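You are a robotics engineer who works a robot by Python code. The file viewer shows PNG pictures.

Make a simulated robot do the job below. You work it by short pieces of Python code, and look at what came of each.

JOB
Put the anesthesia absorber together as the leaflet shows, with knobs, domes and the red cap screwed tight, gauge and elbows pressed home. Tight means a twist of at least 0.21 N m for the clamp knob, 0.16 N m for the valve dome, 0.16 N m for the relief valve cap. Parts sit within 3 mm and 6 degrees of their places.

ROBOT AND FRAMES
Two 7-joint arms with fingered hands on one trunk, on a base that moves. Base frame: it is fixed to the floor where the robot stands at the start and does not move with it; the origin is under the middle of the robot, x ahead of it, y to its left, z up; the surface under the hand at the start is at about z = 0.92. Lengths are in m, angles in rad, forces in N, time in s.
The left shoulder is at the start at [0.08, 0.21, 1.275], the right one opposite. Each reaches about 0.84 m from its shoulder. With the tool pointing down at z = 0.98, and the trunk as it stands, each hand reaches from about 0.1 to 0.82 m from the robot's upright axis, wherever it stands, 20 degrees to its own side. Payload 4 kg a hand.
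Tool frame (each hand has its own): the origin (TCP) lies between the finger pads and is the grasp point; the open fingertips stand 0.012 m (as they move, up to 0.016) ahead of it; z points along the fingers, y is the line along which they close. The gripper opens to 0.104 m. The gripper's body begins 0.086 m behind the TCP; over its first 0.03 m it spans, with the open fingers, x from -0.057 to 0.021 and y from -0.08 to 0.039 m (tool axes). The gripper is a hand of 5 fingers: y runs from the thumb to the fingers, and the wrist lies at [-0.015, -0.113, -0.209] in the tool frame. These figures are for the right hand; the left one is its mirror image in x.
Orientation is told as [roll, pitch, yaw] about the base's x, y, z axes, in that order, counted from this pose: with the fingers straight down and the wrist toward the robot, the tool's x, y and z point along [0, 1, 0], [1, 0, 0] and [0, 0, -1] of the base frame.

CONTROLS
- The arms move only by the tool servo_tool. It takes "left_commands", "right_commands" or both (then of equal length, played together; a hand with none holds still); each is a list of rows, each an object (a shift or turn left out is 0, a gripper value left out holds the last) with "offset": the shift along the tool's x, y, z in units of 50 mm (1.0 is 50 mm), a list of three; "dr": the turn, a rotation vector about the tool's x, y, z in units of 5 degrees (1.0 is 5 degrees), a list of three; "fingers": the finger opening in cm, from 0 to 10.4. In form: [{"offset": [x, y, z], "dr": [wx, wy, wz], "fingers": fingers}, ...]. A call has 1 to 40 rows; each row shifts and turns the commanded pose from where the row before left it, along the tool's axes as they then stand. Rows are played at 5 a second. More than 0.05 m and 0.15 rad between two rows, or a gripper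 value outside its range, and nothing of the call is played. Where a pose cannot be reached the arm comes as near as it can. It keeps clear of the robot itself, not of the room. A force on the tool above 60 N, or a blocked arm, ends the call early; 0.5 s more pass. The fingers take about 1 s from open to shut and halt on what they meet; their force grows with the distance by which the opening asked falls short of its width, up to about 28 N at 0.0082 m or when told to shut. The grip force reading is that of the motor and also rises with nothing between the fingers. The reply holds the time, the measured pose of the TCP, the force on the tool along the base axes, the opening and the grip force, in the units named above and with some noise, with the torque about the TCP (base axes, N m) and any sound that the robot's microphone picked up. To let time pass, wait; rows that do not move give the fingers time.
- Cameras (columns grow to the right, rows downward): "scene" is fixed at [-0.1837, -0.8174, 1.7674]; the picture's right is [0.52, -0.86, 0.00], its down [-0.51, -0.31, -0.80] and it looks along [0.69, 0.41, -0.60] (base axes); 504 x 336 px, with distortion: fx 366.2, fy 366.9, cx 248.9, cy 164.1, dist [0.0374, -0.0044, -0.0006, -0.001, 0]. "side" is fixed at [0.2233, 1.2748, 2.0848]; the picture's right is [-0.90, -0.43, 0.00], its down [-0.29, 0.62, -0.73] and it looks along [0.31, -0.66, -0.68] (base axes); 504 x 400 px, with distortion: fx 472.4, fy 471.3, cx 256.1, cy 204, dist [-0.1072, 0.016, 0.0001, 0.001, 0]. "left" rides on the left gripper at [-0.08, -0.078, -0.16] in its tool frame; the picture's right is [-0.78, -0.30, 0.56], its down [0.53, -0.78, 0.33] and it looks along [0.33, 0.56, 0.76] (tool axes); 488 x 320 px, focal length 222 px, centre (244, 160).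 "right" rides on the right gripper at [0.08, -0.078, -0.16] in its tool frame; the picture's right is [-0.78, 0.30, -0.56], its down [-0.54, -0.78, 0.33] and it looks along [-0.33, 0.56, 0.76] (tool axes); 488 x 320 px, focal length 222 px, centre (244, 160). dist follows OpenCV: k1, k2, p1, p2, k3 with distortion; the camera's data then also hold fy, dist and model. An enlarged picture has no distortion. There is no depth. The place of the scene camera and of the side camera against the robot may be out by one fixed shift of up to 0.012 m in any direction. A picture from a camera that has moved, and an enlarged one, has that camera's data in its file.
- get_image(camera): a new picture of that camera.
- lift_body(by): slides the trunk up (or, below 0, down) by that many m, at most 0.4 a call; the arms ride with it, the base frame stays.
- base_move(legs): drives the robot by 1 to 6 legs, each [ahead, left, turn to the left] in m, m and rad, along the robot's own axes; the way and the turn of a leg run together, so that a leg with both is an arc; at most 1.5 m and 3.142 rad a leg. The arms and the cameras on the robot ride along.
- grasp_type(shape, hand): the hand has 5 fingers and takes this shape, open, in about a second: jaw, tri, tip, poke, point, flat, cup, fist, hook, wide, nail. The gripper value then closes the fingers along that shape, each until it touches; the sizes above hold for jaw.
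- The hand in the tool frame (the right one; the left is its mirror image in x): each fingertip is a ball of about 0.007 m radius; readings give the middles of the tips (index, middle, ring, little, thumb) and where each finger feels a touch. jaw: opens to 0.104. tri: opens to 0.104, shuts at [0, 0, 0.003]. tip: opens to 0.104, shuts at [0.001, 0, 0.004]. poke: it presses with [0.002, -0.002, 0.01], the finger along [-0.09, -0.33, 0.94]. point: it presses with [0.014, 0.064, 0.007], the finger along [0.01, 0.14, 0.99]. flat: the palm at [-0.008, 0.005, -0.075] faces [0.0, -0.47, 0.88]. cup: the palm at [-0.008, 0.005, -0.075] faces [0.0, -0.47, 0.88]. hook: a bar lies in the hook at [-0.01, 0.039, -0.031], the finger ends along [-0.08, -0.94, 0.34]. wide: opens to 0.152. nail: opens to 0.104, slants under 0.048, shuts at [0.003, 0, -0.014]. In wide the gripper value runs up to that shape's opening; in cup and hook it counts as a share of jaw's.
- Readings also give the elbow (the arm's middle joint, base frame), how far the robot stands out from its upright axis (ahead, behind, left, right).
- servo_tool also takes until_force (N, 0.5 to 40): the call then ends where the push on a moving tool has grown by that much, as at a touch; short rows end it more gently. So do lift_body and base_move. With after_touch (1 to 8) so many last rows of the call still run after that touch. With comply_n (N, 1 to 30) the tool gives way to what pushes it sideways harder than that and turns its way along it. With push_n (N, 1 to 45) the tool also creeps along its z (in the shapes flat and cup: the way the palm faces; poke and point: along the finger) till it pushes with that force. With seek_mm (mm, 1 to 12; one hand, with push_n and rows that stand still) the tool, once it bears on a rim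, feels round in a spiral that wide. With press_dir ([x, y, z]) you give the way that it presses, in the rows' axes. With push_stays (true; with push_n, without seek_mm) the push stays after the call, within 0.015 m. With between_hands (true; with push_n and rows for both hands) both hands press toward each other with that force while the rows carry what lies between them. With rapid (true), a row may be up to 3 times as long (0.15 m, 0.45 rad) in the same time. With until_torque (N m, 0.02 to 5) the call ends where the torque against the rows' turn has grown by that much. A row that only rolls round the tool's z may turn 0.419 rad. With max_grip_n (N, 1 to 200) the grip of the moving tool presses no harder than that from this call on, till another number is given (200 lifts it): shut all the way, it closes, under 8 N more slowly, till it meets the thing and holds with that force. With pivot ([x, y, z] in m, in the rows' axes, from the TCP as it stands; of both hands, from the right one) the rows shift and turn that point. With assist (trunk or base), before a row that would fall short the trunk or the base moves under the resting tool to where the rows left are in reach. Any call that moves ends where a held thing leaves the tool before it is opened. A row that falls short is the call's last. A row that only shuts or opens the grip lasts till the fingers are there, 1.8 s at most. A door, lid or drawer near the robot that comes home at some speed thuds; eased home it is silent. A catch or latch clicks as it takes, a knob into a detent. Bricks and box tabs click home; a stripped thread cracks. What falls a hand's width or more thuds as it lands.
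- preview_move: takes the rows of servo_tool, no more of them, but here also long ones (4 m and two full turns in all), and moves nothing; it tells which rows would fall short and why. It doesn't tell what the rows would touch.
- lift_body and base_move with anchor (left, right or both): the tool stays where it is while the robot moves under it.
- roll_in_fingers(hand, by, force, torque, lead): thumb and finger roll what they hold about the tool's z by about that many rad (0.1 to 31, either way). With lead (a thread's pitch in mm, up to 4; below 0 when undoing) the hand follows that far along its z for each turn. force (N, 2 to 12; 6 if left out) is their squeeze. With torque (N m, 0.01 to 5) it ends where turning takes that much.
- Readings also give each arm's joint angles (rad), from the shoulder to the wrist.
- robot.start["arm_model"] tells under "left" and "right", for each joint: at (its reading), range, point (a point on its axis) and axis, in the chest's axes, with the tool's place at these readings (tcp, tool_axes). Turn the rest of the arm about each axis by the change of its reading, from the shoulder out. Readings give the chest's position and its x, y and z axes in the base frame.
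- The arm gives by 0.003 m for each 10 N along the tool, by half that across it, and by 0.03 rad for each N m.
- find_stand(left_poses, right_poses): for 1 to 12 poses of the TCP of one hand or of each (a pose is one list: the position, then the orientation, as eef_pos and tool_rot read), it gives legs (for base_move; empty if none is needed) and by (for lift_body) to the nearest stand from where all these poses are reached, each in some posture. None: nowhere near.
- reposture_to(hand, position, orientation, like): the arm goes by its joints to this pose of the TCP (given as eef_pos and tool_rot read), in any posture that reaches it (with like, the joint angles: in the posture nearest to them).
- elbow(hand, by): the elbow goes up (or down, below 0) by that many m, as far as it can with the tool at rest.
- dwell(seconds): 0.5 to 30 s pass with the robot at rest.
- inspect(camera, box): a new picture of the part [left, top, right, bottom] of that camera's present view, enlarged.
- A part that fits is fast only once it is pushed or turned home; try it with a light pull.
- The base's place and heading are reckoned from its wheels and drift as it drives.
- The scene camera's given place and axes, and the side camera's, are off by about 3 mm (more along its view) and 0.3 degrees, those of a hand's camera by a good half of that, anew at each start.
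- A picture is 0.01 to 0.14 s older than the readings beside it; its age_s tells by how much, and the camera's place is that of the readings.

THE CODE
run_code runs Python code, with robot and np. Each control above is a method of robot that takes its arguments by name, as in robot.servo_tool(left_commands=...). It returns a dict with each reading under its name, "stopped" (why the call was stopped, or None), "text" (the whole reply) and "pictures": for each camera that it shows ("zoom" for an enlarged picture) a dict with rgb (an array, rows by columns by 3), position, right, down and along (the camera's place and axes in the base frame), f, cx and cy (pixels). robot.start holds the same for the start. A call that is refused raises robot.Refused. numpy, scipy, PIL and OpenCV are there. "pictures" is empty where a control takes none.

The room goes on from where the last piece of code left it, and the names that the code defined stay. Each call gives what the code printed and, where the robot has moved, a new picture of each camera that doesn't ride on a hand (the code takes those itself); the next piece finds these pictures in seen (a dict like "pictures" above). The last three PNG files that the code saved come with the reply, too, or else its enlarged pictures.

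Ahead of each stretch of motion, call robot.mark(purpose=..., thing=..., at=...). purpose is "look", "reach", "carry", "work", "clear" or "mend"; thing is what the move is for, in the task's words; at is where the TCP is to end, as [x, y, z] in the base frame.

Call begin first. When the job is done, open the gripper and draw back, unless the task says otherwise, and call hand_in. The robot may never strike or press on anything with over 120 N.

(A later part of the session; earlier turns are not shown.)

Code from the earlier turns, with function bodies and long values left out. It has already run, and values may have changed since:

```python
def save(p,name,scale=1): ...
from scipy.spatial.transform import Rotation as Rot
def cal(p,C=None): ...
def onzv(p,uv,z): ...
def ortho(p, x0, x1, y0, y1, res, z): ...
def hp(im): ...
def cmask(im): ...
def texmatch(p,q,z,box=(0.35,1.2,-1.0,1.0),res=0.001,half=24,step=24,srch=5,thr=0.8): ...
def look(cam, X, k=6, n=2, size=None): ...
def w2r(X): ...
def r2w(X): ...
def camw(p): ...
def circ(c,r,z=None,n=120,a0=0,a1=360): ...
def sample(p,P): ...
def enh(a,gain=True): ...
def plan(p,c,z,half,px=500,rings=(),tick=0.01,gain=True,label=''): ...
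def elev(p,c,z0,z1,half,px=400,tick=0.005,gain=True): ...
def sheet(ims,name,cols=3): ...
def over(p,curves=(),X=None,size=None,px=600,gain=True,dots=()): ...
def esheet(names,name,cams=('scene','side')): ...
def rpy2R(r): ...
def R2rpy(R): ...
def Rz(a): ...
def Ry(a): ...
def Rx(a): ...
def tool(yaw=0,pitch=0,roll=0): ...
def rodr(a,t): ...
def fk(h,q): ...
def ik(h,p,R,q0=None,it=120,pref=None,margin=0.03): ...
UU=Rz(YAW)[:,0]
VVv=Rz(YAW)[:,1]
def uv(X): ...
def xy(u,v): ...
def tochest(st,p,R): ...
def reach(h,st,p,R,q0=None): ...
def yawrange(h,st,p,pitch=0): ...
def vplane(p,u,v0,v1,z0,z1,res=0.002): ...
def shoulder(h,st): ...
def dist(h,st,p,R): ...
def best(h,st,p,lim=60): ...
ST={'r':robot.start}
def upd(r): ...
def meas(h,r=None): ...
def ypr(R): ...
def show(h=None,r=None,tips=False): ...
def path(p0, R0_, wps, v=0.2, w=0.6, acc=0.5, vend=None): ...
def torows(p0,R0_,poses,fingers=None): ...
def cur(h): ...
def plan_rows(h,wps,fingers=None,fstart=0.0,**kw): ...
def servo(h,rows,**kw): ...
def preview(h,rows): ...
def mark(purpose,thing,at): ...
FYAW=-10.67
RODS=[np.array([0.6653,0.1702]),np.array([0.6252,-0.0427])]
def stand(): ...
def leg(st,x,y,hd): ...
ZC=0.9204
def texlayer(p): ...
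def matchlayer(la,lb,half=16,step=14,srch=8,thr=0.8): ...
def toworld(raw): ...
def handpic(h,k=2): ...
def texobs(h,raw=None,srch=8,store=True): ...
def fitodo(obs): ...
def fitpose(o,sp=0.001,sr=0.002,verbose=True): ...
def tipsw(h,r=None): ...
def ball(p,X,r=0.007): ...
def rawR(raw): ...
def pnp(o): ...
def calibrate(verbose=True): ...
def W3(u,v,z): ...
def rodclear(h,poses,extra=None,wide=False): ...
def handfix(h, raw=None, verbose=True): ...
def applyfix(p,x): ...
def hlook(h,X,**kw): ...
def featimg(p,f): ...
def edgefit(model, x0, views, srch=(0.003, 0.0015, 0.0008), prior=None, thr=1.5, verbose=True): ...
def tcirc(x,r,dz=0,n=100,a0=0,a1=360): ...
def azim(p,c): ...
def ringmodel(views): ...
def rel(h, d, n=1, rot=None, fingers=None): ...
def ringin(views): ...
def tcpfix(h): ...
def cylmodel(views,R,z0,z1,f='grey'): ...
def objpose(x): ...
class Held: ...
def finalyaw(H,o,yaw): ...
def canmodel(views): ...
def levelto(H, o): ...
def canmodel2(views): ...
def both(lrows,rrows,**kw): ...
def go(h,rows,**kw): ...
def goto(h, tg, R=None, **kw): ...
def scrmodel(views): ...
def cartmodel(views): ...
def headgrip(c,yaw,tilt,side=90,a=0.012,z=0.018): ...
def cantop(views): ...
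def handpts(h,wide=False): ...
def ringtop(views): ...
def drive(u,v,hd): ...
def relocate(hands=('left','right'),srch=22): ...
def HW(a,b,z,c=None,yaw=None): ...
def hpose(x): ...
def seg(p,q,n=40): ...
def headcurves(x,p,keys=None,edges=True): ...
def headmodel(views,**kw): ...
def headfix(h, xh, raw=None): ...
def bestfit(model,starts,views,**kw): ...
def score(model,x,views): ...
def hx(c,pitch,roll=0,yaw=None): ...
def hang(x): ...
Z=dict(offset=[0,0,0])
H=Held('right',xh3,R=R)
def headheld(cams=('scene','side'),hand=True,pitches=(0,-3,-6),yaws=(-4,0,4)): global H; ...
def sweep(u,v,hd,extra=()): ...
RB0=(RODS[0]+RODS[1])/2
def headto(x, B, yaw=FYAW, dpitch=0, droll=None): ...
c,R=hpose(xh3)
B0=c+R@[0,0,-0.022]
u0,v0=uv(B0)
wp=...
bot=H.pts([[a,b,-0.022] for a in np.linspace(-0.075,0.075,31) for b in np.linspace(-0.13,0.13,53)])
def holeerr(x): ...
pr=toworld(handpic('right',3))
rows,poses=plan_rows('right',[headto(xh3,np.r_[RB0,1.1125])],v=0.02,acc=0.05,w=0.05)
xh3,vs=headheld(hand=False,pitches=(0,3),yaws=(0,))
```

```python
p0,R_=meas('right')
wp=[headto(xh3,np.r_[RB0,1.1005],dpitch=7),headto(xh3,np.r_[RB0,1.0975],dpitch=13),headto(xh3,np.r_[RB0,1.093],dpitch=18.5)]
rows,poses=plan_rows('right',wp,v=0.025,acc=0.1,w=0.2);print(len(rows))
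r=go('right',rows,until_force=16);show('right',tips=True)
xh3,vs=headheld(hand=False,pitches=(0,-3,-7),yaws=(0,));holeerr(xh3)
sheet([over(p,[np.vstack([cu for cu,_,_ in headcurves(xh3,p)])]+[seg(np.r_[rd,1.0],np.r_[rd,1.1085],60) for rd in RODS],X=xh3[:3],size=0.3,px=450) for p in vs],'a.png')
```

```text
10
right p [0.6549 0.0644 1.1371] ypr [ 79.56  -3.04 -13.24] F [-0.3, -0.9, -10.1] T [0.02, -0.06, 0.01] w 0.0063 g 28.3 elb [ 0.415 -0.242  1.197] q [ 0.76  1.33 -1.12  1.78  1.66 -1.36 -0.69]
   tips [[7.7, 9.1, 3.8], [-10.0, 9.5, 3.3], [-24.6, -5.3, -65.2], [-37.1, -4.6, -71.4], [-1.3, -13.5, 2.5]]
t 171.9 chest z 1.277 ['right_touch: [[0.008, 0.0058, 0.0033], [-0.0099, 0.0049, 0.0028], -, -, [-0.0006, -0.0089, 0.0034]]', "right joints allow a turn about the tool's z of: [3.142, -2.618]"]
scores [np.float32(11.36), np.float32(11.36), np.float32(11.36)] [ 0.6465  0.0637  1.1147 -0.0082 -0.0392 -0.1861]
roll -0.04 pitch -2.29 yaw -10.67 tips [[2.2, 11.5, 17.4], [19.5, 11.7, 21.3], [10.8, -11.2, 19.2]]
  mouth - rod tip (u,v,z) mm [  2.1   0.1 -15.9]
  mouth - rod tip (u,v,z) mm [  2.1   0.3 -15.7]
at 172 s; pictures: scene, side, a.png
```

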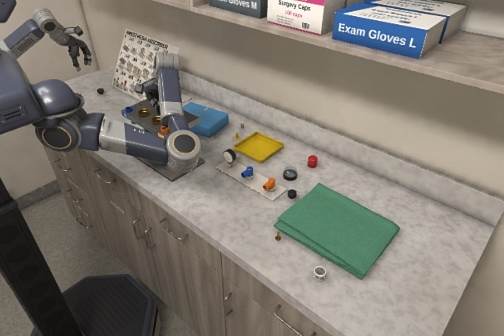

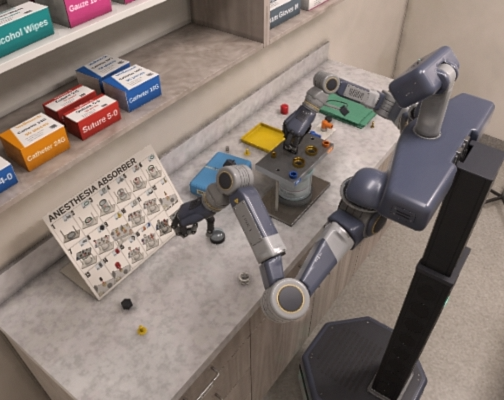

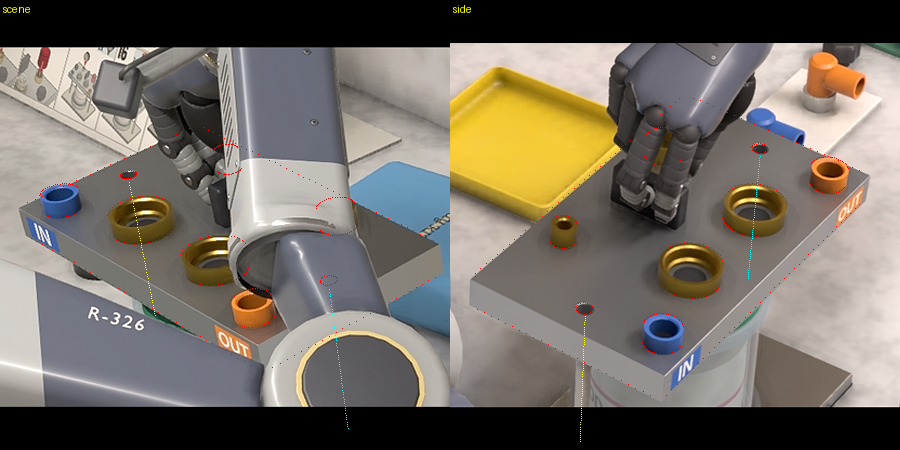

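```python
wp=[headto(xh3,np.r_[RB0,1.091],dpitch=2.5),headto(xh3,np.r_[RB0,1.0665],dpitch=2.5)]
rows,poses=plan_rows('right',wp,v=0.02,acc=0.1,w=0.1);print(len(rows))
r=go('right',rows,until_force=14);show('right',tips=True)
xh3,vs=headheld(hand=False,pitches=(0,-2),yaws=(0,));holeerr(xh3)
sheet([over(p,[np.vstack([cu for cu,_,_ in headcurves(xh3,p)])]+[seg(np.r_[rd,1.0],np.r_[rd,1.1085],60) for rd in RODS],X=xh3[:3],size=0.3,px=450) for p in vs],'a.png')
```

```text
10
STOPPED: stopped in row 6 (right hand): the force on the tool changed by as much as was asked; the commanded pose now lies on the row's line, as far along as the tool got
right p [0.6549 0.0641 1.1367] ypr [ 78.82  -2.86 -11.12] F [-0.3, -0.6, -7.7] T [-0.01, -0.05, -0.04] w 0.0064 g 27.8 elb [ 0.418 -0.245  1.199] q [ 0.75  1.33 -1.11  1.75  1.67 -1.38 -0.68]
   tips [[7.7, 9.1, 3.8], [-10.0, 9.5, 3.3], [-24.6, -5.3, -65.2], [-37.1, -4.6, -71.4], [-2.0, -14.1, 3.3]]
t 173.6 chest z 1.2769 ['right_touch: [[0.0079, 0.0054, 0.0033], [-0.0096, 0.005, 0.0025], -, -, [-0.0027, -0.0084, 0.0024]]', "right joints allow a turn about the tool's z of: [3.142, -2.618]", "stopped in row 6 (right hand): the force on the tool changed by as much as was asked; the commanded pose now lies on the row's line, as far along as the tool got"]
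scores [np.float32(11.42), np.float32(11.42)] [ 0.6467  0.0633  1.1146 -0.006  -0.0283 -0.1858]
roll -0.04 pitch -1.66 yaw -10.64 tips [[1.7, 11.7, 17.3], [19.1, 11.7, 20.7], [10.9, -11.7, 18.2]]
  mouth - rod tip (u,v,z) mm [  2.1  -0.3 -16. ]
  mouth - rod tip (u,v,z) mm [  2.2  -0.1 -15.8]
at 174 s; pictures: scene, side, a.png
```

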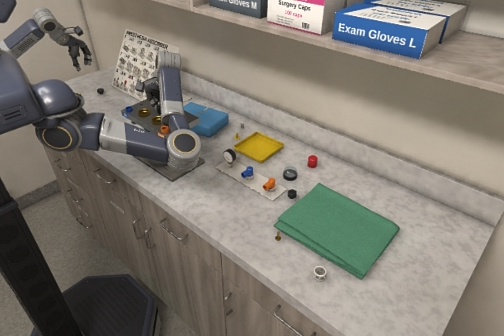

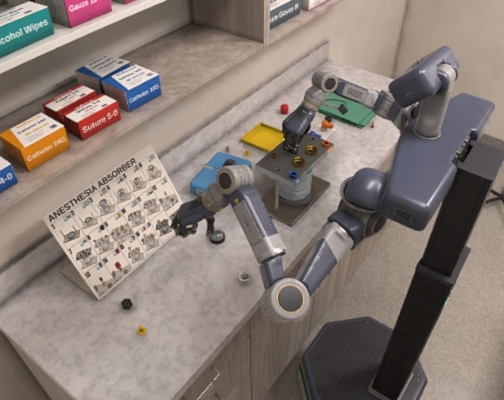

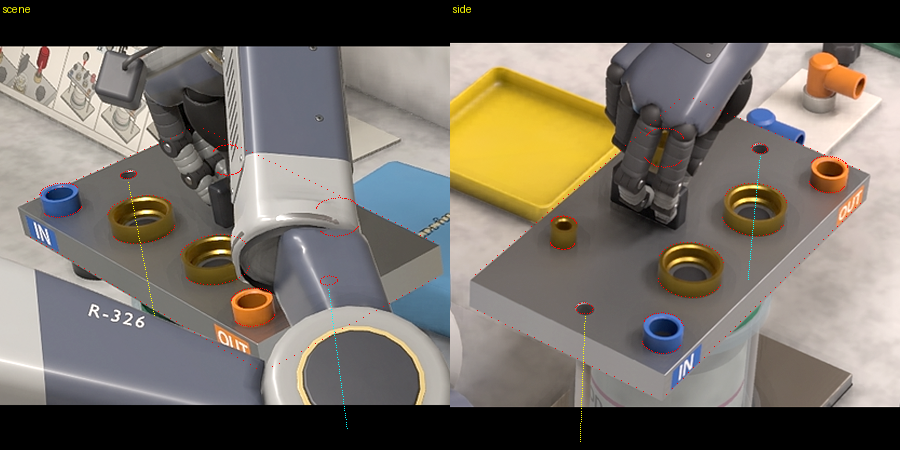

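```python
p0,R_=meas('right');g=p0+0.004*R_[:,2]
D=Rz(FYAW)@Ry(4.5)@Rz(-FYAW)
p1=g-0.001*UU+[0,0,0.002]+D@(p0-g)
rows,_=plan_rows('right',[(p1,D@R_)],v=0.02,acc=0.1,w=0.15)
r=servo('right',rows);show('right')
xh3,vs=headheld(hand=False,pitches=(0,-3),yaws=(0,));holeerr(xh3)
save(vs[1],'a.png',0.5)
```

```text
right p [0.6549 0.0654 1.1372] ypr [79.05 -2.75 -6.47] F [1.4, 0.3, -9.9] T [0.04, -0.07, 0.02] w 0.0063 g 28.1 elb [ 0.425 -0.237  1.202] q [ 0.72  1.35 -1.1   1.68  1.72 -1.44 -0.67]
t 174.6 chest z 1.2769 ['right_touch: [[0.0082, 0.0047, 0.0035], [-0.0098, 0.0053, 0.0035], -, -, [-0.0018, -0.0097, 0.0029]]', "right joints allow a turn about the tool's z of: [3.316, -2.443]"]
scores [np.float32(11.92), np.float32(11.92)] [ 0.6461  0.0635  1.1148 -0.0104 -0.0538 -0.1859]
roll -0.02 pitch -3.14 yaw -10.65 tips [[2.1, 12.8, 18.1], [19.7, 13.0, 19.7], [11.6, -10.5, 18.1]]
  mouth - rod tip (u,v,z) mm [  2.1  -0.2 -15.7]
  mouth - rod tip (u,v,z) mm [  2.1   0.1 -15.6]
at 175 s; pictures: scene, side, a.png
```

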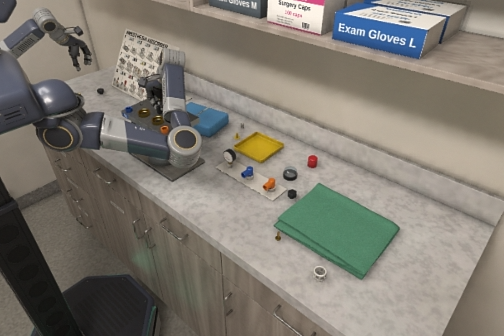

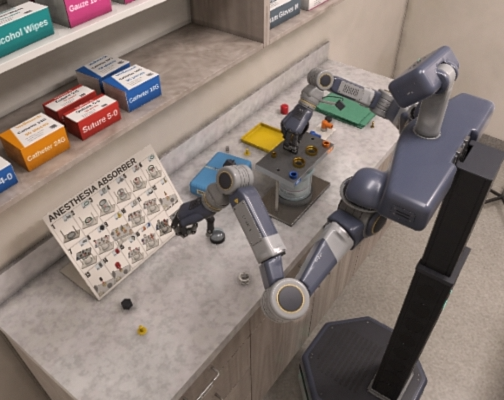

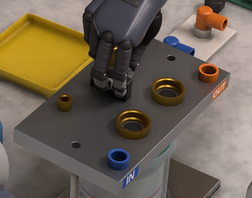

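```python
r=servo('right',rel('right',0.0055*UU+[0,0,0.0003],3)+[Z]);show('right',tips=True)
xh3,vs=headheld(hand=False,pitches=(0,4),yaws=(0,));holeerr(xh3)
save(vs[1],'a.png',0.5)
```

```text
right p [0.6574 0.0641 1.1371] ypr [78.99 -2.75 -6.13] F [-3.3, 0.2, -11.2] T [0.06, 0.02, 0.0] w 0.0063 g 28.5 elb [ 0.429 -0.235  1.204] q [ 0.71  1.35 -1.1   1.66  1.73 -1.44 -0.68]
   tips [[7.7, 9.1, 3.8], [-10.0, 9.5, 3.3], [-24.6, -5.3, -65.2], [-37.1, -4.6, -71.4], [-0.7, -14.4, 3.3]]
t 175.4 chest z 1.2777 ['right_touch: [[0.0088, 0.0047, 0.003], [-0.0098, 0.0052, 0.0023], -, -, [-0.0009, -0.009, 0.0028]]', "right joints allow a turn about the tool's z of: [3.316, -2.443]"]
scores [np.float32(12.03), np.float32(12.03)] [ 0.6474  0.063   1.1143  0.0015  0.0111 -0.1864]
roll -0.03 pitch 0.64 yaw -10.68 tips [[2.2, 12.3, 18.6], [19.7, 12.5, 21.2], [10.4, -11.3, 19.0]]
  mouth - rod tip (u,v,z) mm [  2.   -0.4 -16.2]
  mouth - rod tip (u,v,z) mm [  2.   -0.2 -16.1]
at 175 s; pictures: scene, side, a.png
```

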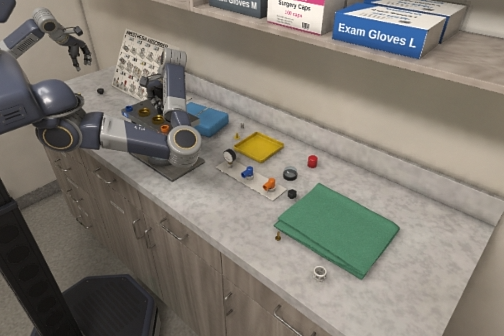

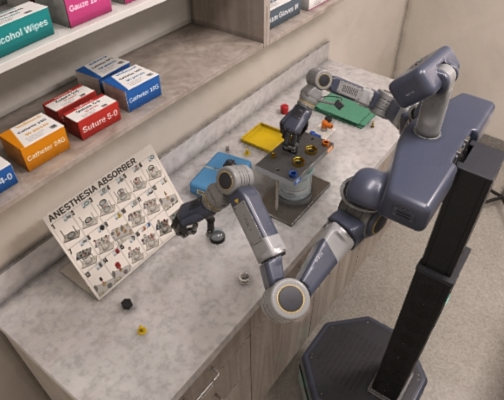

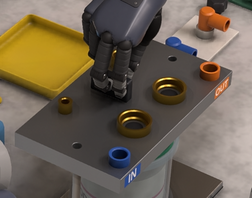

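```python
r=servo('right',rel('right',0.004*UU,2)+[Z]);show('right',tips=True)
xh3,vs=headheld(hand=False,pitches=(0,3),yaws=(0,));holeerr(xh3)
ims=[]
for cam in('side','scene'):
    for rd in RODS:
        p=look(cam,np.r_[rd,1.05],n=2);ims.append(elev(p,rd,1.0,1.11,0.025,px=250))
sheet(ims,'a.png',4)
```

```text
right p [0.6595 0.0635 1.1356] ypr [79.16 -2.52 -5.96] F [-8.3, 1.0, -14.1] T [0.08, 0.04, 0.0] w 0.0062 g 28.2 elb [ 0.431 -0.234  1.202] q [ 0.7   1.35 -1.1   1.64  1.73 -1.44 -0.69]
   tips [[7.7, 9.1, 3.8], [-10.0, 9.5, 3.3], [-24.6, -5.3, -65.2], [-37.1, -4.6, -71.4], [-0.7, -14.4, 3.3]]
t 176.1 chest z 1.2772 ['right_touch: [[0.0086, 0.0048, 0.0036], [-0.0092, 0.0044, 0.0024], -, -, [-0.0008, -0.0084, 0.0031]]', "right joints allow a turn about the tool's z of: [3.316, -2.443]"]
scores [np.float32(12.08), np.float32(12.08)] [ 0.6479  0.063   1.114   0.0122  0.0672 -0.1864]
roll -0.02 pitch 3.91 yaw -10.68 tips [[2.9, 12.0, 17.7], [20.3, 12.2, 21.2], [11.1, -11.6, 18.6]]
  mouth - rod tip (u,v,z) mm [  1.2  -0.3 -16.5]
  mouth - rod tip (u,v,z) mm [  1.2  -0.1 -16.4]
at 176 s; pictures: scene, side, a.png
```

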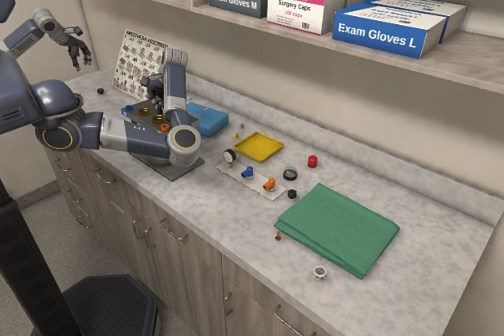

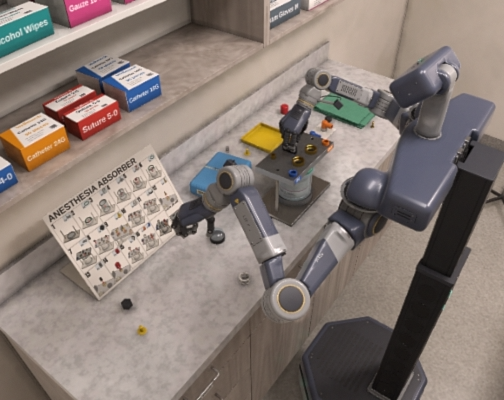

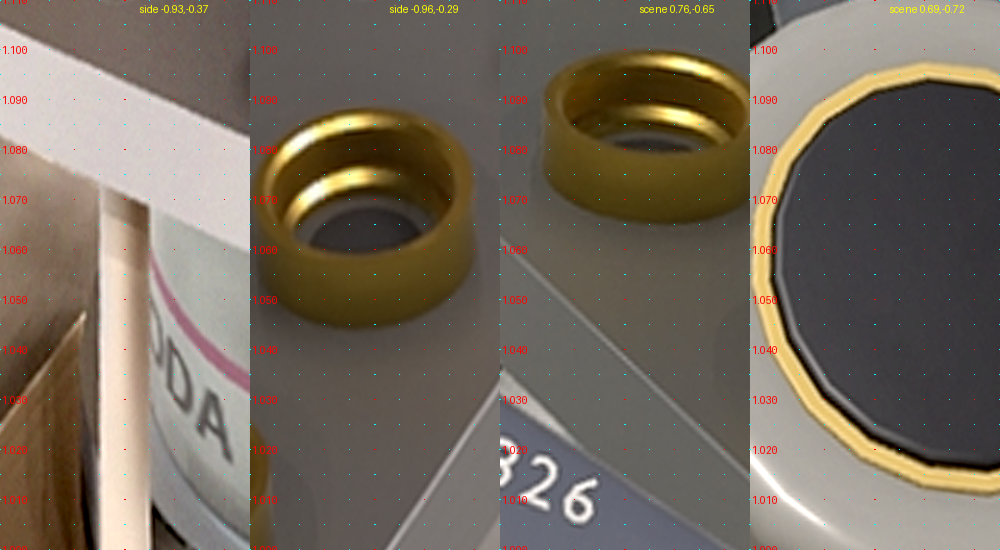

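```python
r=servo('right',rel('right',0.0008*UU+[0,0,-0.006],3),until_force=18);show('right',tips=True)
xh3,vs=headheld(hand=False,pitches=(0,-2),yaws=(0,));holeerr(xh3)
save(vs[1],'a.png',0.4)
```

```text
right p [0.6613 0.0628 1.1357] ypr [79.1  -2.86 -6.07] F [-6.3, -0.6, -5.3] T [0.02, 0.12, 0.0] w 0.0062 g 27.6 elb [ 0.428 -0.232  1.199] q [ 0.7   1.34 -1.11  1.64  1.72 -1.44 -0.7 ]
   tips [[7.7, 9.1, 3.8], [-9.2, 9.0, 3.3], [-24.6, -5.3, -65.2], [-37.1, -4.6, -71.4], [-0.7, -14.4, 3.3]]
t 177.1 chest z 1.2774 ['right_touch: [[0.0083, 0.0049, 0.0034], [-0.009, 0.0058, 0.0029], -, -, [-0.0018, -0.0094, 0.0032]]', "right joints allow a turn about the tool's z of: [3.316, -2.443]"]
scores [np.float32(11.71), np.float32(11.71)] [ 0.6483  0.0631  1.1136  0.0248  0.1344 -0.1851]
roll -0.02 pitch 7.83 yaw -10.61 tips [[3.1, 11.5, 18.6], [19.4, 11.2, 23.1], [11.2, -12.1, 19.9]]
  mouth - rod tip (u,v,z) mm [  0.   -0.3 -16.7]
  mouth - rod tip (u,v,z) mm [  0.2  -0.  -16.7]
at 177 s; pictures: scene, side, a.png
```

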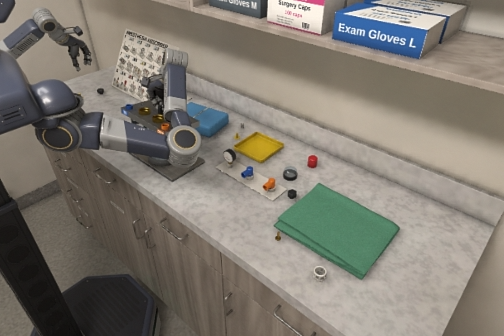

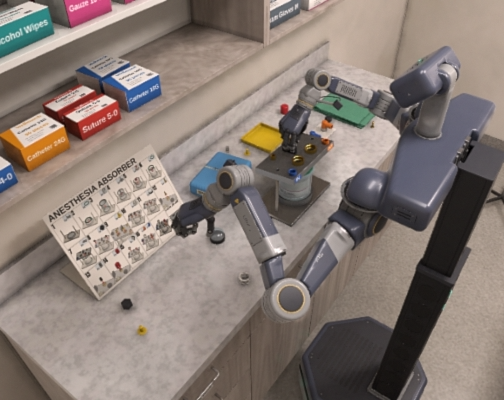

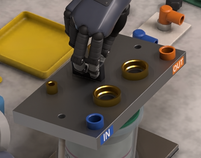

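```python
r=servo('right',rel('right',-0.0012*UU+[0,0,-0.004],2)+rel('right',-0.0018*UU+[0,0,-0.003],2),until_force=18);show('right',tips=True)
xh3,vs=headheld(hand=False,pitches=(0,-3),yaws=(0,));holeerr(xh3)
save(vs[1],'a.png',0.4)
```

```text
right p [0.6611 0.0641 1.1277] ypr [79.16 -2.75 -6.19] F [-3.9, 2.0, -7.7] T [0.05, 0.04, -0.05] w 0.006 g 27.8 elb [ 0.429 -0.231  1.195] q [ 0.71  1.32 -1.12  1.66  1.7  -1.43 -0.7 ]
   tips [[7.7, 9.1, 3.8], [-7.5, 8.4, 2.3], [-24.6, -5.3, -65.2], [-37.1, -4.6, -71.4], [-0.7, -14.4, 3.3]]
t 178.4 chest z 1.277 ['right_touch: [[0.0082, 0.0047, 0.0036], [-0.0081, 0.0044, 0.0034], -, -, [-0.0014, -0.0096, 0.0025]]', "right joints allow a turn about the tool's z of: [3.316, -2.443]"]
scores [np.float32(11.56), np.float32(11.56)] [ 0.6474  0.0638  1.1038  0.0236  0.0839 -0.1876]
roll 0.43 pitch 4.98 yaw -10.75 tips [[4.4, 12.4, 20.1], [19.1, 11.6, 24.5], [12.6, -11.1, 21.3]]
  mouth - rod tip (u,v,z) mm [  0.4   0.4 -25.8]
  mouth - rod tip (u,v,z) mm [ -0.    0.7 -27.5]
at 178 s; pictures: scene, side, a.png
```

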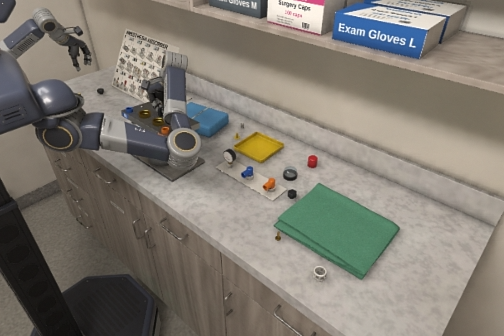

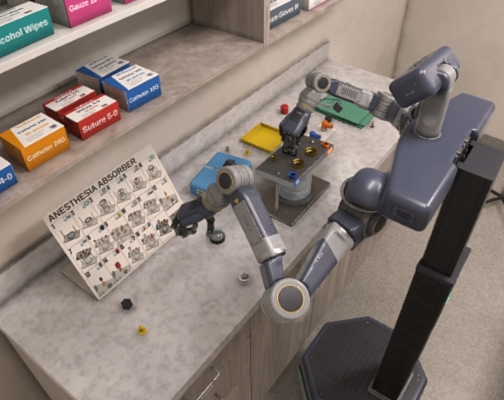

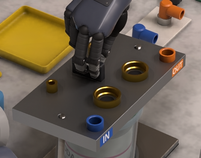

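```python
r=servo('right',rel('right',-0.0048*UU-0.0008*VVv+[0,0,-0.006],3)+rel('right',[0,0,-0.009],4),until_force=13);show('right',tips=True)
xh3,vs=headheld(hand=False,pitches=(0,-4),yaws=(0,));holeerr(xh3)
sheet([over(p,[np.vstack([cu for cu,_,_ in headcurves(xh3,p)])]+[seg(np.r_[rd,1.093],np.r_[rd,1.1085],20) for rd in RODS],X=xh3[:3],size=0.3,px=500) for p in vs],'a.png')
```

```text
STOPPED: stopped in row 7 (right hand): the force on the tool changed by as much as was asked; the commanded pose now lies on the row's line, as far along as the tool got
right p [0.6558 0.0634 1.1145] ypr [79.1  -2.64 -6.3 ] F [-0.6, 0.6, -8.6] T [0.0, 0.01, 0.07] w 0.0066 g 28.2 elb [ 0.423 -0.235  1.188] q [ 0.73  1.29 -1.14  1.68  1.68 -1.42 -0.71]
   tips [[7.7, 9.1, 3.8], [-10.1, 8.3, 2.9], [-24.6, -5.3, -65.2], [-37.1, -4.6, -71.4], [-0.7, -14.4, 3.3]]
t 180.7 chest z 1.2796 ['right_touch: [[0.0079, 0.0052, 0.0037], [-0.0102, 0.0049, 0.0015], -, -, [-0.0012, -0.0089, 0.0033]]', "right joints allow a turn about the tool's z of: [3.316, -2.443]", "stopped in row 7 (right hand): the force on the tool changed by as much as was asked; the commanded pose now lies on the row's line, as far along as the tool got"]
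scores [np.float32(11.27), np.float32(11.26)] [ 0.646   0.0634  1.0928  0.0005  0.0059 -0.1868]
roll -0.03 pitch 0.34 yaw -10.70 tips [[2.3, 11.1, 17.5], [19.9, 10.1, 20.4], [10.5, -12.5, 17.9]]
  mouth - rod tip (u,v,z) mm [  0.8  -0.3 -37.7]
  mouth - rod tip (u,v,z) mm [  0.6  -0.1 -37.6]
at 181 s; pictures: scene, side, a.png
```

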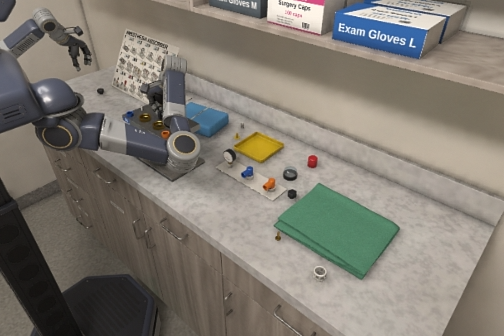

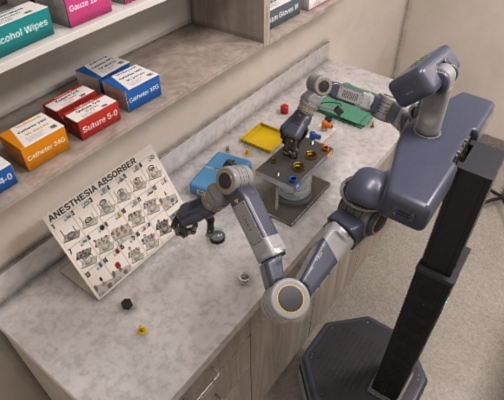

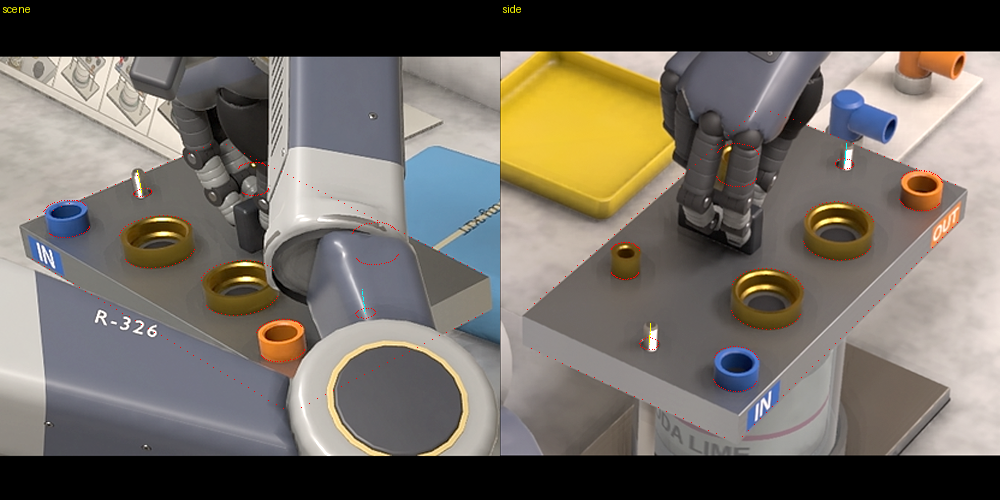

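```python
XH=xh3.copy();XH[3:5]=0
kL=np.array([0.8999,0.719,0.943]);kR=np.array([0.692,-0.452,0.943])
pl=handfix('left')
VKL=[look('scene',kL,n=4),look('side',kL,n=4),hlook('left',kL,n=2)];VKR=[look('scene',kR,n=4),look('side',kR,n=4)]
sheet([plan(p,kL,0.943,0.03,px=360,tick=0.005,rings=(0.014,0.017)) for p in VKL]+[plan(p,kR,0.943,0.03,px=360,tick=0.005,rings=(0.014,0.017)) for p in VKR],'a.png',5)
```

```text
left n 515 map-minus-seen mm [ 0.62 -0.02] mad [0.2  0.21] at [0.79 0.55]
left cam shift mm [ 0.73 -0.24  0.26] rot mrad [0.13 0.16 1.31] res 0.17
at 181 s; pictures: a.png
```

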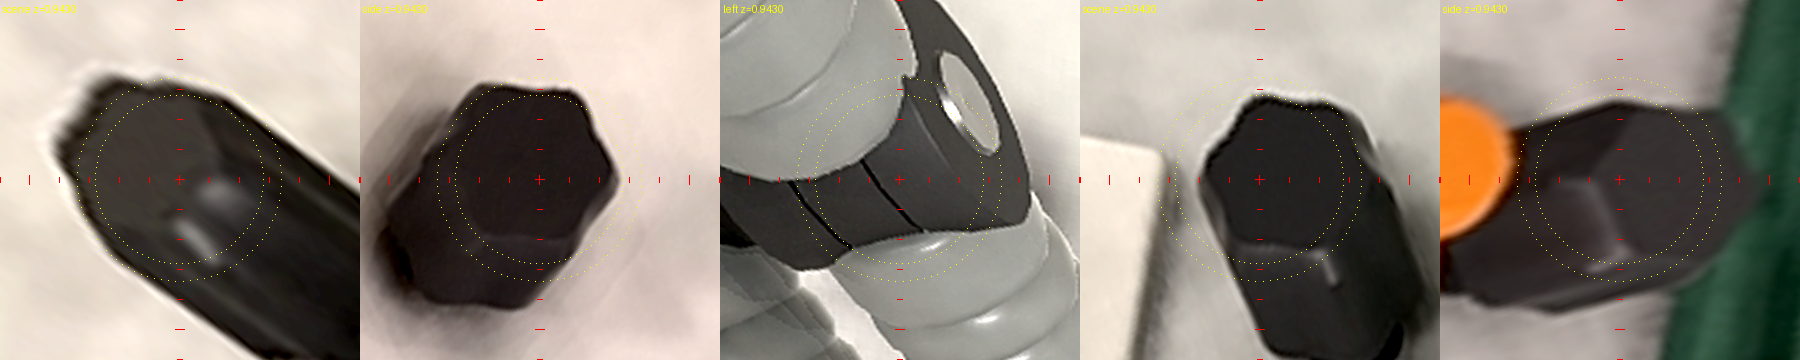

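```python
KN=dict(r0=0.0153,r1=0.0012,zt=0.0215,zb=0.009)
def lobes(x,z,a0,a1,n=40,K=None):
    K=K or KN;a=np.radians(np.linspace(a0,a1,n));rr=K['r0']+K['r1']*(np.cos(6*(a-x[3]))+0.25*np.cos(12*(a-x[3])))
    P=np.c_[rr*np.cos(a),rr*np.sin(a),np.full(n,z)]
    if len(x)>4: P=P@Rot.from_rotvec([x[4],x[5],0]).as_matrix().T
    return P+x[:3]
def knobmodel(views,K=None):
    def m(x,vi):
        k=K or KN;a=azim(views[vi],x)
        return [(lobes(x,k['zt'],a+95,a+265,50,k),'log',0),(lobes(x,k['zb'],a-85,a-35,16,k),'log',0),(lobes(x,k['zb'],a+35,a+85,16,k),'log',0)]
    return m
VV4=VKL[:2]+VKR
def m(x,vi):
    K=dict(r0=x[6],r1=x[7],zt=x[8],zb=x[9]);xx=np.r_[x[0:2],ZC,x[2]] if vi<2 else np.r_[x[3:5],ZC,x[5]]
    return knobmodel(VV4,K)(xx,vi)
x=edgefit(m,[0.9015,0.7205,np.radians(26),0.6925,-0.4565,np.radians(22),0.0153,0.0012,0.0215,0.009],VV4,srch=(0.003,0.002,0.001,0.0007),thr=1.0)
KN.update(r0=x[6],r1=x[7],zt=x[8],zb=x[9]);xkL=np.r_[x[0:2],ZC,x[2]];xkR=np.r_[x[3:5],ZC,x[5]];print(KN,np.degrees([x[2],x[5]]))
sheet([over(p,[lobes(xx,KN['zt'],0,360,200),lobes(xx,KN['zb'],0,360,200),circ(xx,0.0085)],X=xx[:3]+[0,0,0.012],size=0.06,px=360) for p,xx in zip(VV4,(xkL,xkL,xkR,xkR))],'a.png',4)
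```

```text
fit [ 0.901   0.7218  0.4459  0.6902 -0.4579  0.3744  0.015   0.0008  0.0231  0.0086] n 294 inl 177 sd mm [ 0.06  0.05  9.77  0.07  0.06 11.47  0.06  0.04  0.08  0.08]
{'r0': np.float64(0.015013497025168037), 'r1': np.float64(0.0008464885111872838), 'zt': np.float64(0.023063573000133356), 'zb': np.float64(0.008640473082882405)} [25.5466 21.4498]
at 181 s; pictures: a.png
```

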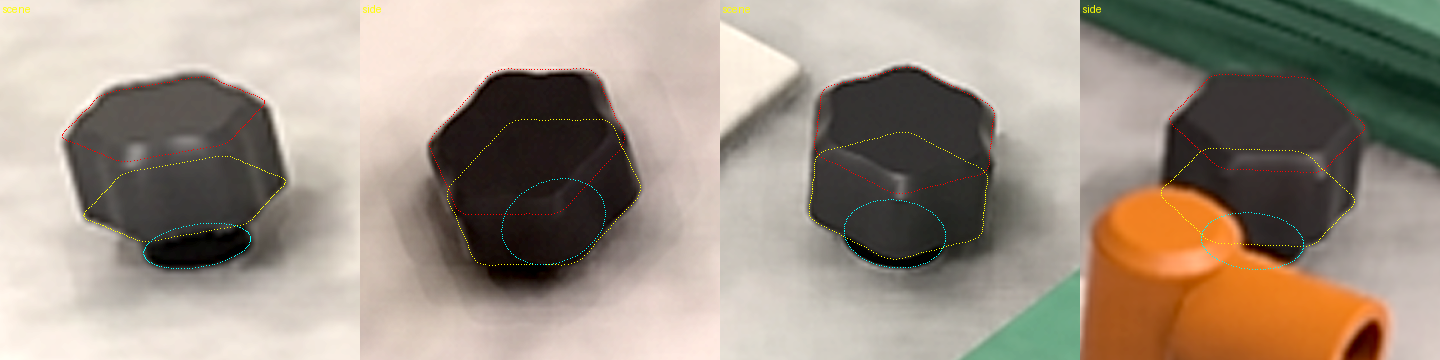

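```python
RkL=tool(55.5);RkR=tool(-8.5)
p0,R_=meas('right')
gR=np.r_[xkR[:2],0.9402];gL=np.r_[xkL[:2],0.9402]
mark('reach','clamp knobs',gR)
rrows,rposes=plan_rows('right',[(p0+[0,0,0.035],R_),(p0+[-0.005,-0.07,0.052],tool(FYAW+70)),(W3(0.68,-0.08,1.13),tool(FYAW+35)),(gR+[0,0.015,0.075],RkR),(gR+[0,0,0.032],RkR)],v=0.22,acc=0.4,w=0.8,fingers=4.8,fstart=0.5)
rrows=[dict(fingers=3.0)]+rrows
lrows,lposes=plan_rows('left',[(gL+[-0.02,-0.02,0.08],RkL),(gL+[0,0,0.032],RkL)],v=0.15,acc=0.3,fingers=4.8)
lrows=[Z]*max(0,len(rrows)-len(lrows))+lrows
print(dist('left',stand(),gL,RkL),dist('right',stand(),gR,RkR))
r=both(lrows,rrows);show(tips=True)
def tipsfix(h):
    pt,Rt=tcpfix(h);return np.array(ST['r'][h+'_fingertips'])@Rt.T+pt
pl=handfix('left');pr=handfix('right');print(tcpfix('left')[0]-gL,tcpfix('right')[0]-gR)
ims=[]
for h,xx,pp in(('left',xkL,pl),('right',xkR,pr)):
    T=tipsfix(h);X=xx[:3]+[0,0,0.035]
    for p in(look('scene',X,n=3),look('side',X,n=3),hlook(h,X,size=0.1)):
        ims.append(over(p,[lobes(xx,KN['zt'],0,360,200)]+[ball(p,t) for t in T[[0,1,4]]],X=X,size=0.1,px=450))
sheet(ims,'a.png',3)
```

```text
0.5523903007706612 0.5691995093314934
Traceback (most recent call last):
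  File "code99", line 11, in <module>
    r=both(lrows,rrows);show(tips=True)
  File "code42", line 8, in both
    return upd(robot.servo_tool(**a,**kw))
               ~~~~~~~~~~~~~~~~^^^^^^^^^^
Refused: row 5 steps farther than a row can; nothing moved
at 181 s; pictures: scene, side
```

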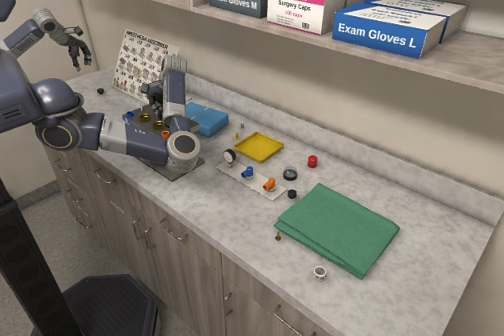

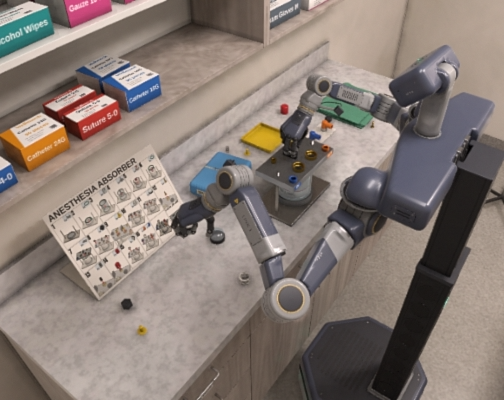

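```python
rrows,rposes=plan_rows('right',[(p0+[0,0,0.035],R_),(p0+[-0.005,-0.07,0.052],tool(FYAW+70)),(W3(0.68,-0.08,1.13),tool(FYAW+35)),(gR+[0,0.015,0.075],RkR),(gR+[0,0,0.032],RkR)],v=0.22,acc=0.4,w=0.7,fingers=4.8,fstart=0.5)
rrows=[dict(fingers=3.0)]+rrows
lrows,lposes=plan_rows('left',[(gL+[-0.02,-0.02,0.08],RkL),(gL+[0,0,0.032],RkL)],v=0.15,acc=0.3,fingers=4.8)
lrows=[Z]*max(0,len(rrows)-len(lrows))+lrows
r=both(lrows,rrows);show(tips=True)
def tipsfix(h):
    pt,Rt=tcpfix(h);return np.array(ST['r'][h+'_fingertips'])@Rt.T+pt
pl=handfix('left');pr=handfix('right');print(tcpfix('left')[0]-gL,tcpfix('right')[0]-gR)
ims=[]
for h,xx,pp in(('left',xkL,pl),('right',xkR,pr)):
    T=tipsfix(h);X=xx[:3]+[0,0,0.035]
    for p in(look('scene',X,n=3),look('side',X,n=3),hlook(h,X,size=0.1)):
        ims.append(over(p,[lobes(xx,KN['zt'],0,360,200)]+[ball(p,t) for t in T[[0,1,4]]],X=X,size=0.1,px=450))
sheet(ims,'a.png',3)
```

```text
left p [0.9004 0.7215 0.9731] ypr [55.5   0.06  0.11] F [0.0, 0.0, 0.3] T [0.03, 0.0, -0.02] w 0.0482 g 0.1 elb [0.518 0.63  1.182] q [ 0.97  1.25 -1.25  0.75  0.59 -1.16  1.  ]
   tips [[-9.2, 30.6, 4.1], [8.5, 30.8, 4.0], [24.9, -7.5, -55.2], [35.9, -8.4, -62.1], [0.3, -31.9, 2.9]]
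right p [ 0.691  -0.4582  0.9713] ypr [-8.62  0.    0.23] F [0.1, -0.1, 0.0] T [0.0, -0.01, -0.03] w 0.0472 g 0.0 elb [ 0.34  -0.268  1.17 ] q [ 1.04  1.24 -1.04  0.57  1.35 -1.03 -0.7 ]
   tips [[9.0, 30.5, 3.5], [-9.1, 31.0, 4.0], [-25.6, -7.2, -55.0], [-35.7, -8.4, -61.9], [0.6, -32.6, 3.2]]
t 186.5 chest z 1.2798 ["left joints allow a turn about the tool's z of: [1.222, -0.698]", "right joints allow a turn about the tool's z of: [1.92, -0.349]"]
left n 261 map-minus-seen mm [-0.48 -1.46] mad [0.25 0.29] at [1.03 0.85]
left cam shift mm [ 0.4   0.21 -0.73] rot mrad [-0.77  1.95 -0.38] res 0.15
right n 97 map-minus-seen mm [-2.69 -0.36] mad [0.28 0.29] at [ 0.87 -0.38]
right cam shift mm [-0.68 -0.07 -0.8 ] rot mrad [-0.78  1.93 -0.67] res 0.12
[-0.0005 -0.0003  0.0321] [-0.0002 -0.0006  0.0302]
at 186 s; pictures: scene, side, a.png
```

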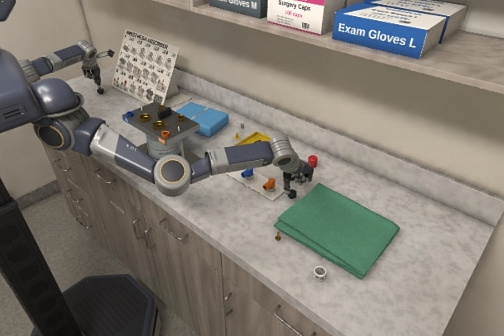

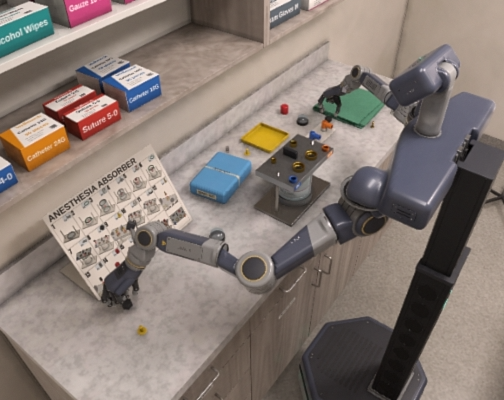

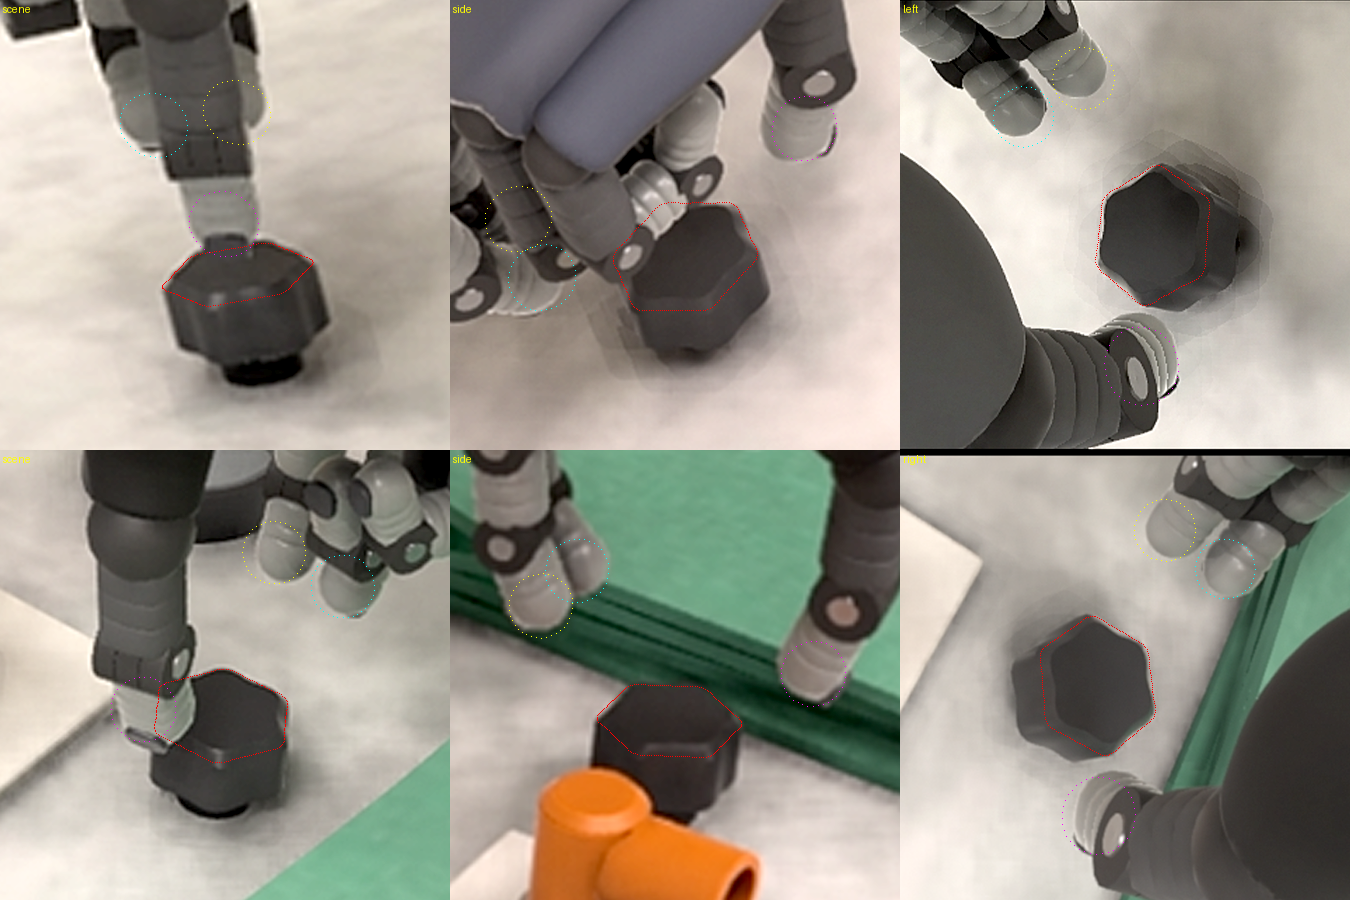

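```python
def pad(a,b,front=False):
    n=max(len(a),len(b))
    return (([Z]*(n-len(a))+a,[Z]*(n-len(b))+b) if front else (a+[Z]*(n-len(a)),b+[Z]*(n-len(b))))
lr,rr_=pad(goto('left',gL,RkL,v=0.08,acc=0.25),goto('right',gR,RkR,v=0.08,acc=0.25))
tail=[dict(fingers=0.0)]+[Z]*4
r=both(lr+tail,rr_+tail,max_grip_n=16);show(tips=True)
pl=handfix('left');pr=handfix('right')
HK={}
for h,xx,pp in(('left',xkL,pl),('right',xkR,pr)):
    vs=[look('scene',xx[:3],n=2),look('side',xx[:3],n=2),hlook(h,xx[:3]+[0,0,0.012],size=0.07)]
    x=edgefit(knobmodel(vs),xx,vs,srch=(0.002,0.001,0.0007),thr=1.0,prior=(0.002,0.002,0.0001,0.2))
    pt,Rt=tcpfix(h);HK[h]=Rt.T@(x[:3]-pt);print(h,HK[h])
    ims.append(over(vs[2],[lobes(x,KN['zt'],0,360,200)],X=x[:3]+[0,0,0.015],size=0.07,px=400))
sheet(ims[-2:],'a.png')
st=stand()
for h,rd,ys in(('right',RODS[1],range(120,-91,-30)),('left',RODS[0],range(90,-121,-30))):
    q=np.array(r[h+'_joint angles'])
    for y in ys:
        ok,q,P=reach(h,st,np.r_[rd,1.125],tool(FYAW+y),q);print(h,y,ok,np.round(q,2),np.round(np.r_[uv(P[3]),P[3][2]],2))
```

```text
left p [0.9015 0.7216 0.9407] ypr [55.55 -0.46 -0.11] F [-0.4, 0.0, 0.5] T [-0.02, 0.02, -0.01] w 0.0229 g 16.1 elb [0.52  0.622 1.169] q [ 0.95  1.2  -1.25  0.7   0.55 -1.09  1.02]
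   tips [[-8.6, 14.8, 4.2], [9.0, 17.5, 3.0], [24.9, -6.8, -63.6], [36.6, -8.2, -69.2], [-0.3, -21.6, 3.9]]
right p [ 0.69   -0.4569  0.9411] ypr [-8.62  0.    0.23] F [0.0, -0.5, 0.6] T [0.0, -0.01, 0.03] w 0.0241 g 16.3 elb [ 0.345 -0.26   1.162] q [ 1.01  1.2  -1.02  0.52  1.35 -0.98 -0.75]
   tips [[8.0, 19.0, 4.5], [-10.6, 17.8, 3.2], [-24.8, -6.0, -63.7], [-35.5, -6.8, -70.0], [-0.3, -20.4, 3.0]]
t 190.1 chest z 1.2798 ['left_mean force: [0.19, 0.18, -0.1]', 'left_touch: [[-0.007, 0.0116, 0.0032], [0.0071, 0.0128, 0.0033], -, -, [0.0005, -0.0171, 0.0029]]', 'right_mean force: [0.26, -0.05, 0.61]', 'right_touch: [[0.0075, 0.0154, 0.0045], [-0.0058, 0.0142, 0.0043], -, -, [0.0015, -0.0151, 0.0033]]', "left joints allow a turn about the tool's z of: [1.222, -0.524]", "right joints allow a turn about the tool's z of: [1.745, -0.175]"]
left n 261 map-minus-seen mm [-1.39 -1.85] mad [0.18 0.3 ] at [1.02 0.87]
left cam shift mm [-1.02  0.32 -0.46] rot mrad [-2.08  0.47 -1.19] res 0.13
right n 66 map-minus-seen mm [-1.43  1.2 ] mad [0.16 0.27] at [ 0.87 -0.46]
right cam shift mm [-1.55  0.03 -0.19] rot mrad [ 2.53 -1.03  2.43] res 0.18
fit [0.9008 0.7228 0.9202 0.357 ] n 158 inl 85 sd mm [ 0.06  0.07  0.07 11.41]
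left [0.0005 0.001  0.0198]
fit [ 0.6905 -0.4567  0.9211  0.3879] n 173 inl 93 sd mm [ 0.08  0.07  0.09 10.91]
right [-0.0003  0.0017  0.0197]
right 120 True [ 0.74  1.34 -1.06  1.35  1.9  -1.94 -1.33] [ 0.46 -0.15  1.2 ]
right 90 True [ 0.91  1.28 -1.05  1.58  1.8  -1.69 -0.88] [ 0.42 -0.18  1.18]
right 60 True [ 1.04  1.25 -1.09  1.82  1.59 -1.5  -0.34] [ 0.39 -0.2   1.18]
right 30 True [ 1.08  1.3  -1.15  2.03  1.28 -1.45  0.31] [ 0.38 -0.21  1.19]
right 0 True [ 0.96  1.38 -1.21  2.12  1.01 -1.65  1.  ] [ 0.41 -0.2   1.22]
right -30 True [ 0.74  1.47 -1.28  2.06  0.94 -1.98  1.6 ] [ 0.47 -0.16  1.25]
right -60 True [ 0.59  1.81 -1.54  1.88  1.32 -1.97  2.25] [ 0.49 -0.12  1.35]
right -90 True [ 0.45  1.95 -1.74  1.64  1.66 -1.98  2.67] [ 0.5  -0.08  1.39]
left 90 True [-0.11  1.97 -1.95  1.26  1.86 -1.98  2.78] [0.52 0.46 1.4 ]
left 60 True [-0.02  2.05 -1.9   1.53  1.67 -1.8   2.44] [0.51 0.49 1.42]
left 30 True [ 0.15  2.1  -1.82  1.78  1.49 -1.55  2.09] [0.5  0.53 1.44]
left 0 True [ 0.39  2.1  -1.73  1.94  1.35 -1.23  1.64] [0.48 0.59 1.44]
left -30 True [ 0.62  2.02 -1.66  1.95  1.42 -0.91  0.99] [0.45 0.65 1.41]
left -60 True [ 0.7   1.83 -1.57  1.82  1.78 -0.86  0.08] [0.45 0.68 1.36]
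left -90 True [ 0.62  1.65 -1.46  1.59  2.04 -1.15 -0.67] [0.48 0.67 1.3 ]
left -120 True [ 0.45  1.6  -1.41  1.32  2.17 -1.5  -1.2 ] [0.51 0.62 1.29]
at 190 s; pictures: scene, side, a.png
```

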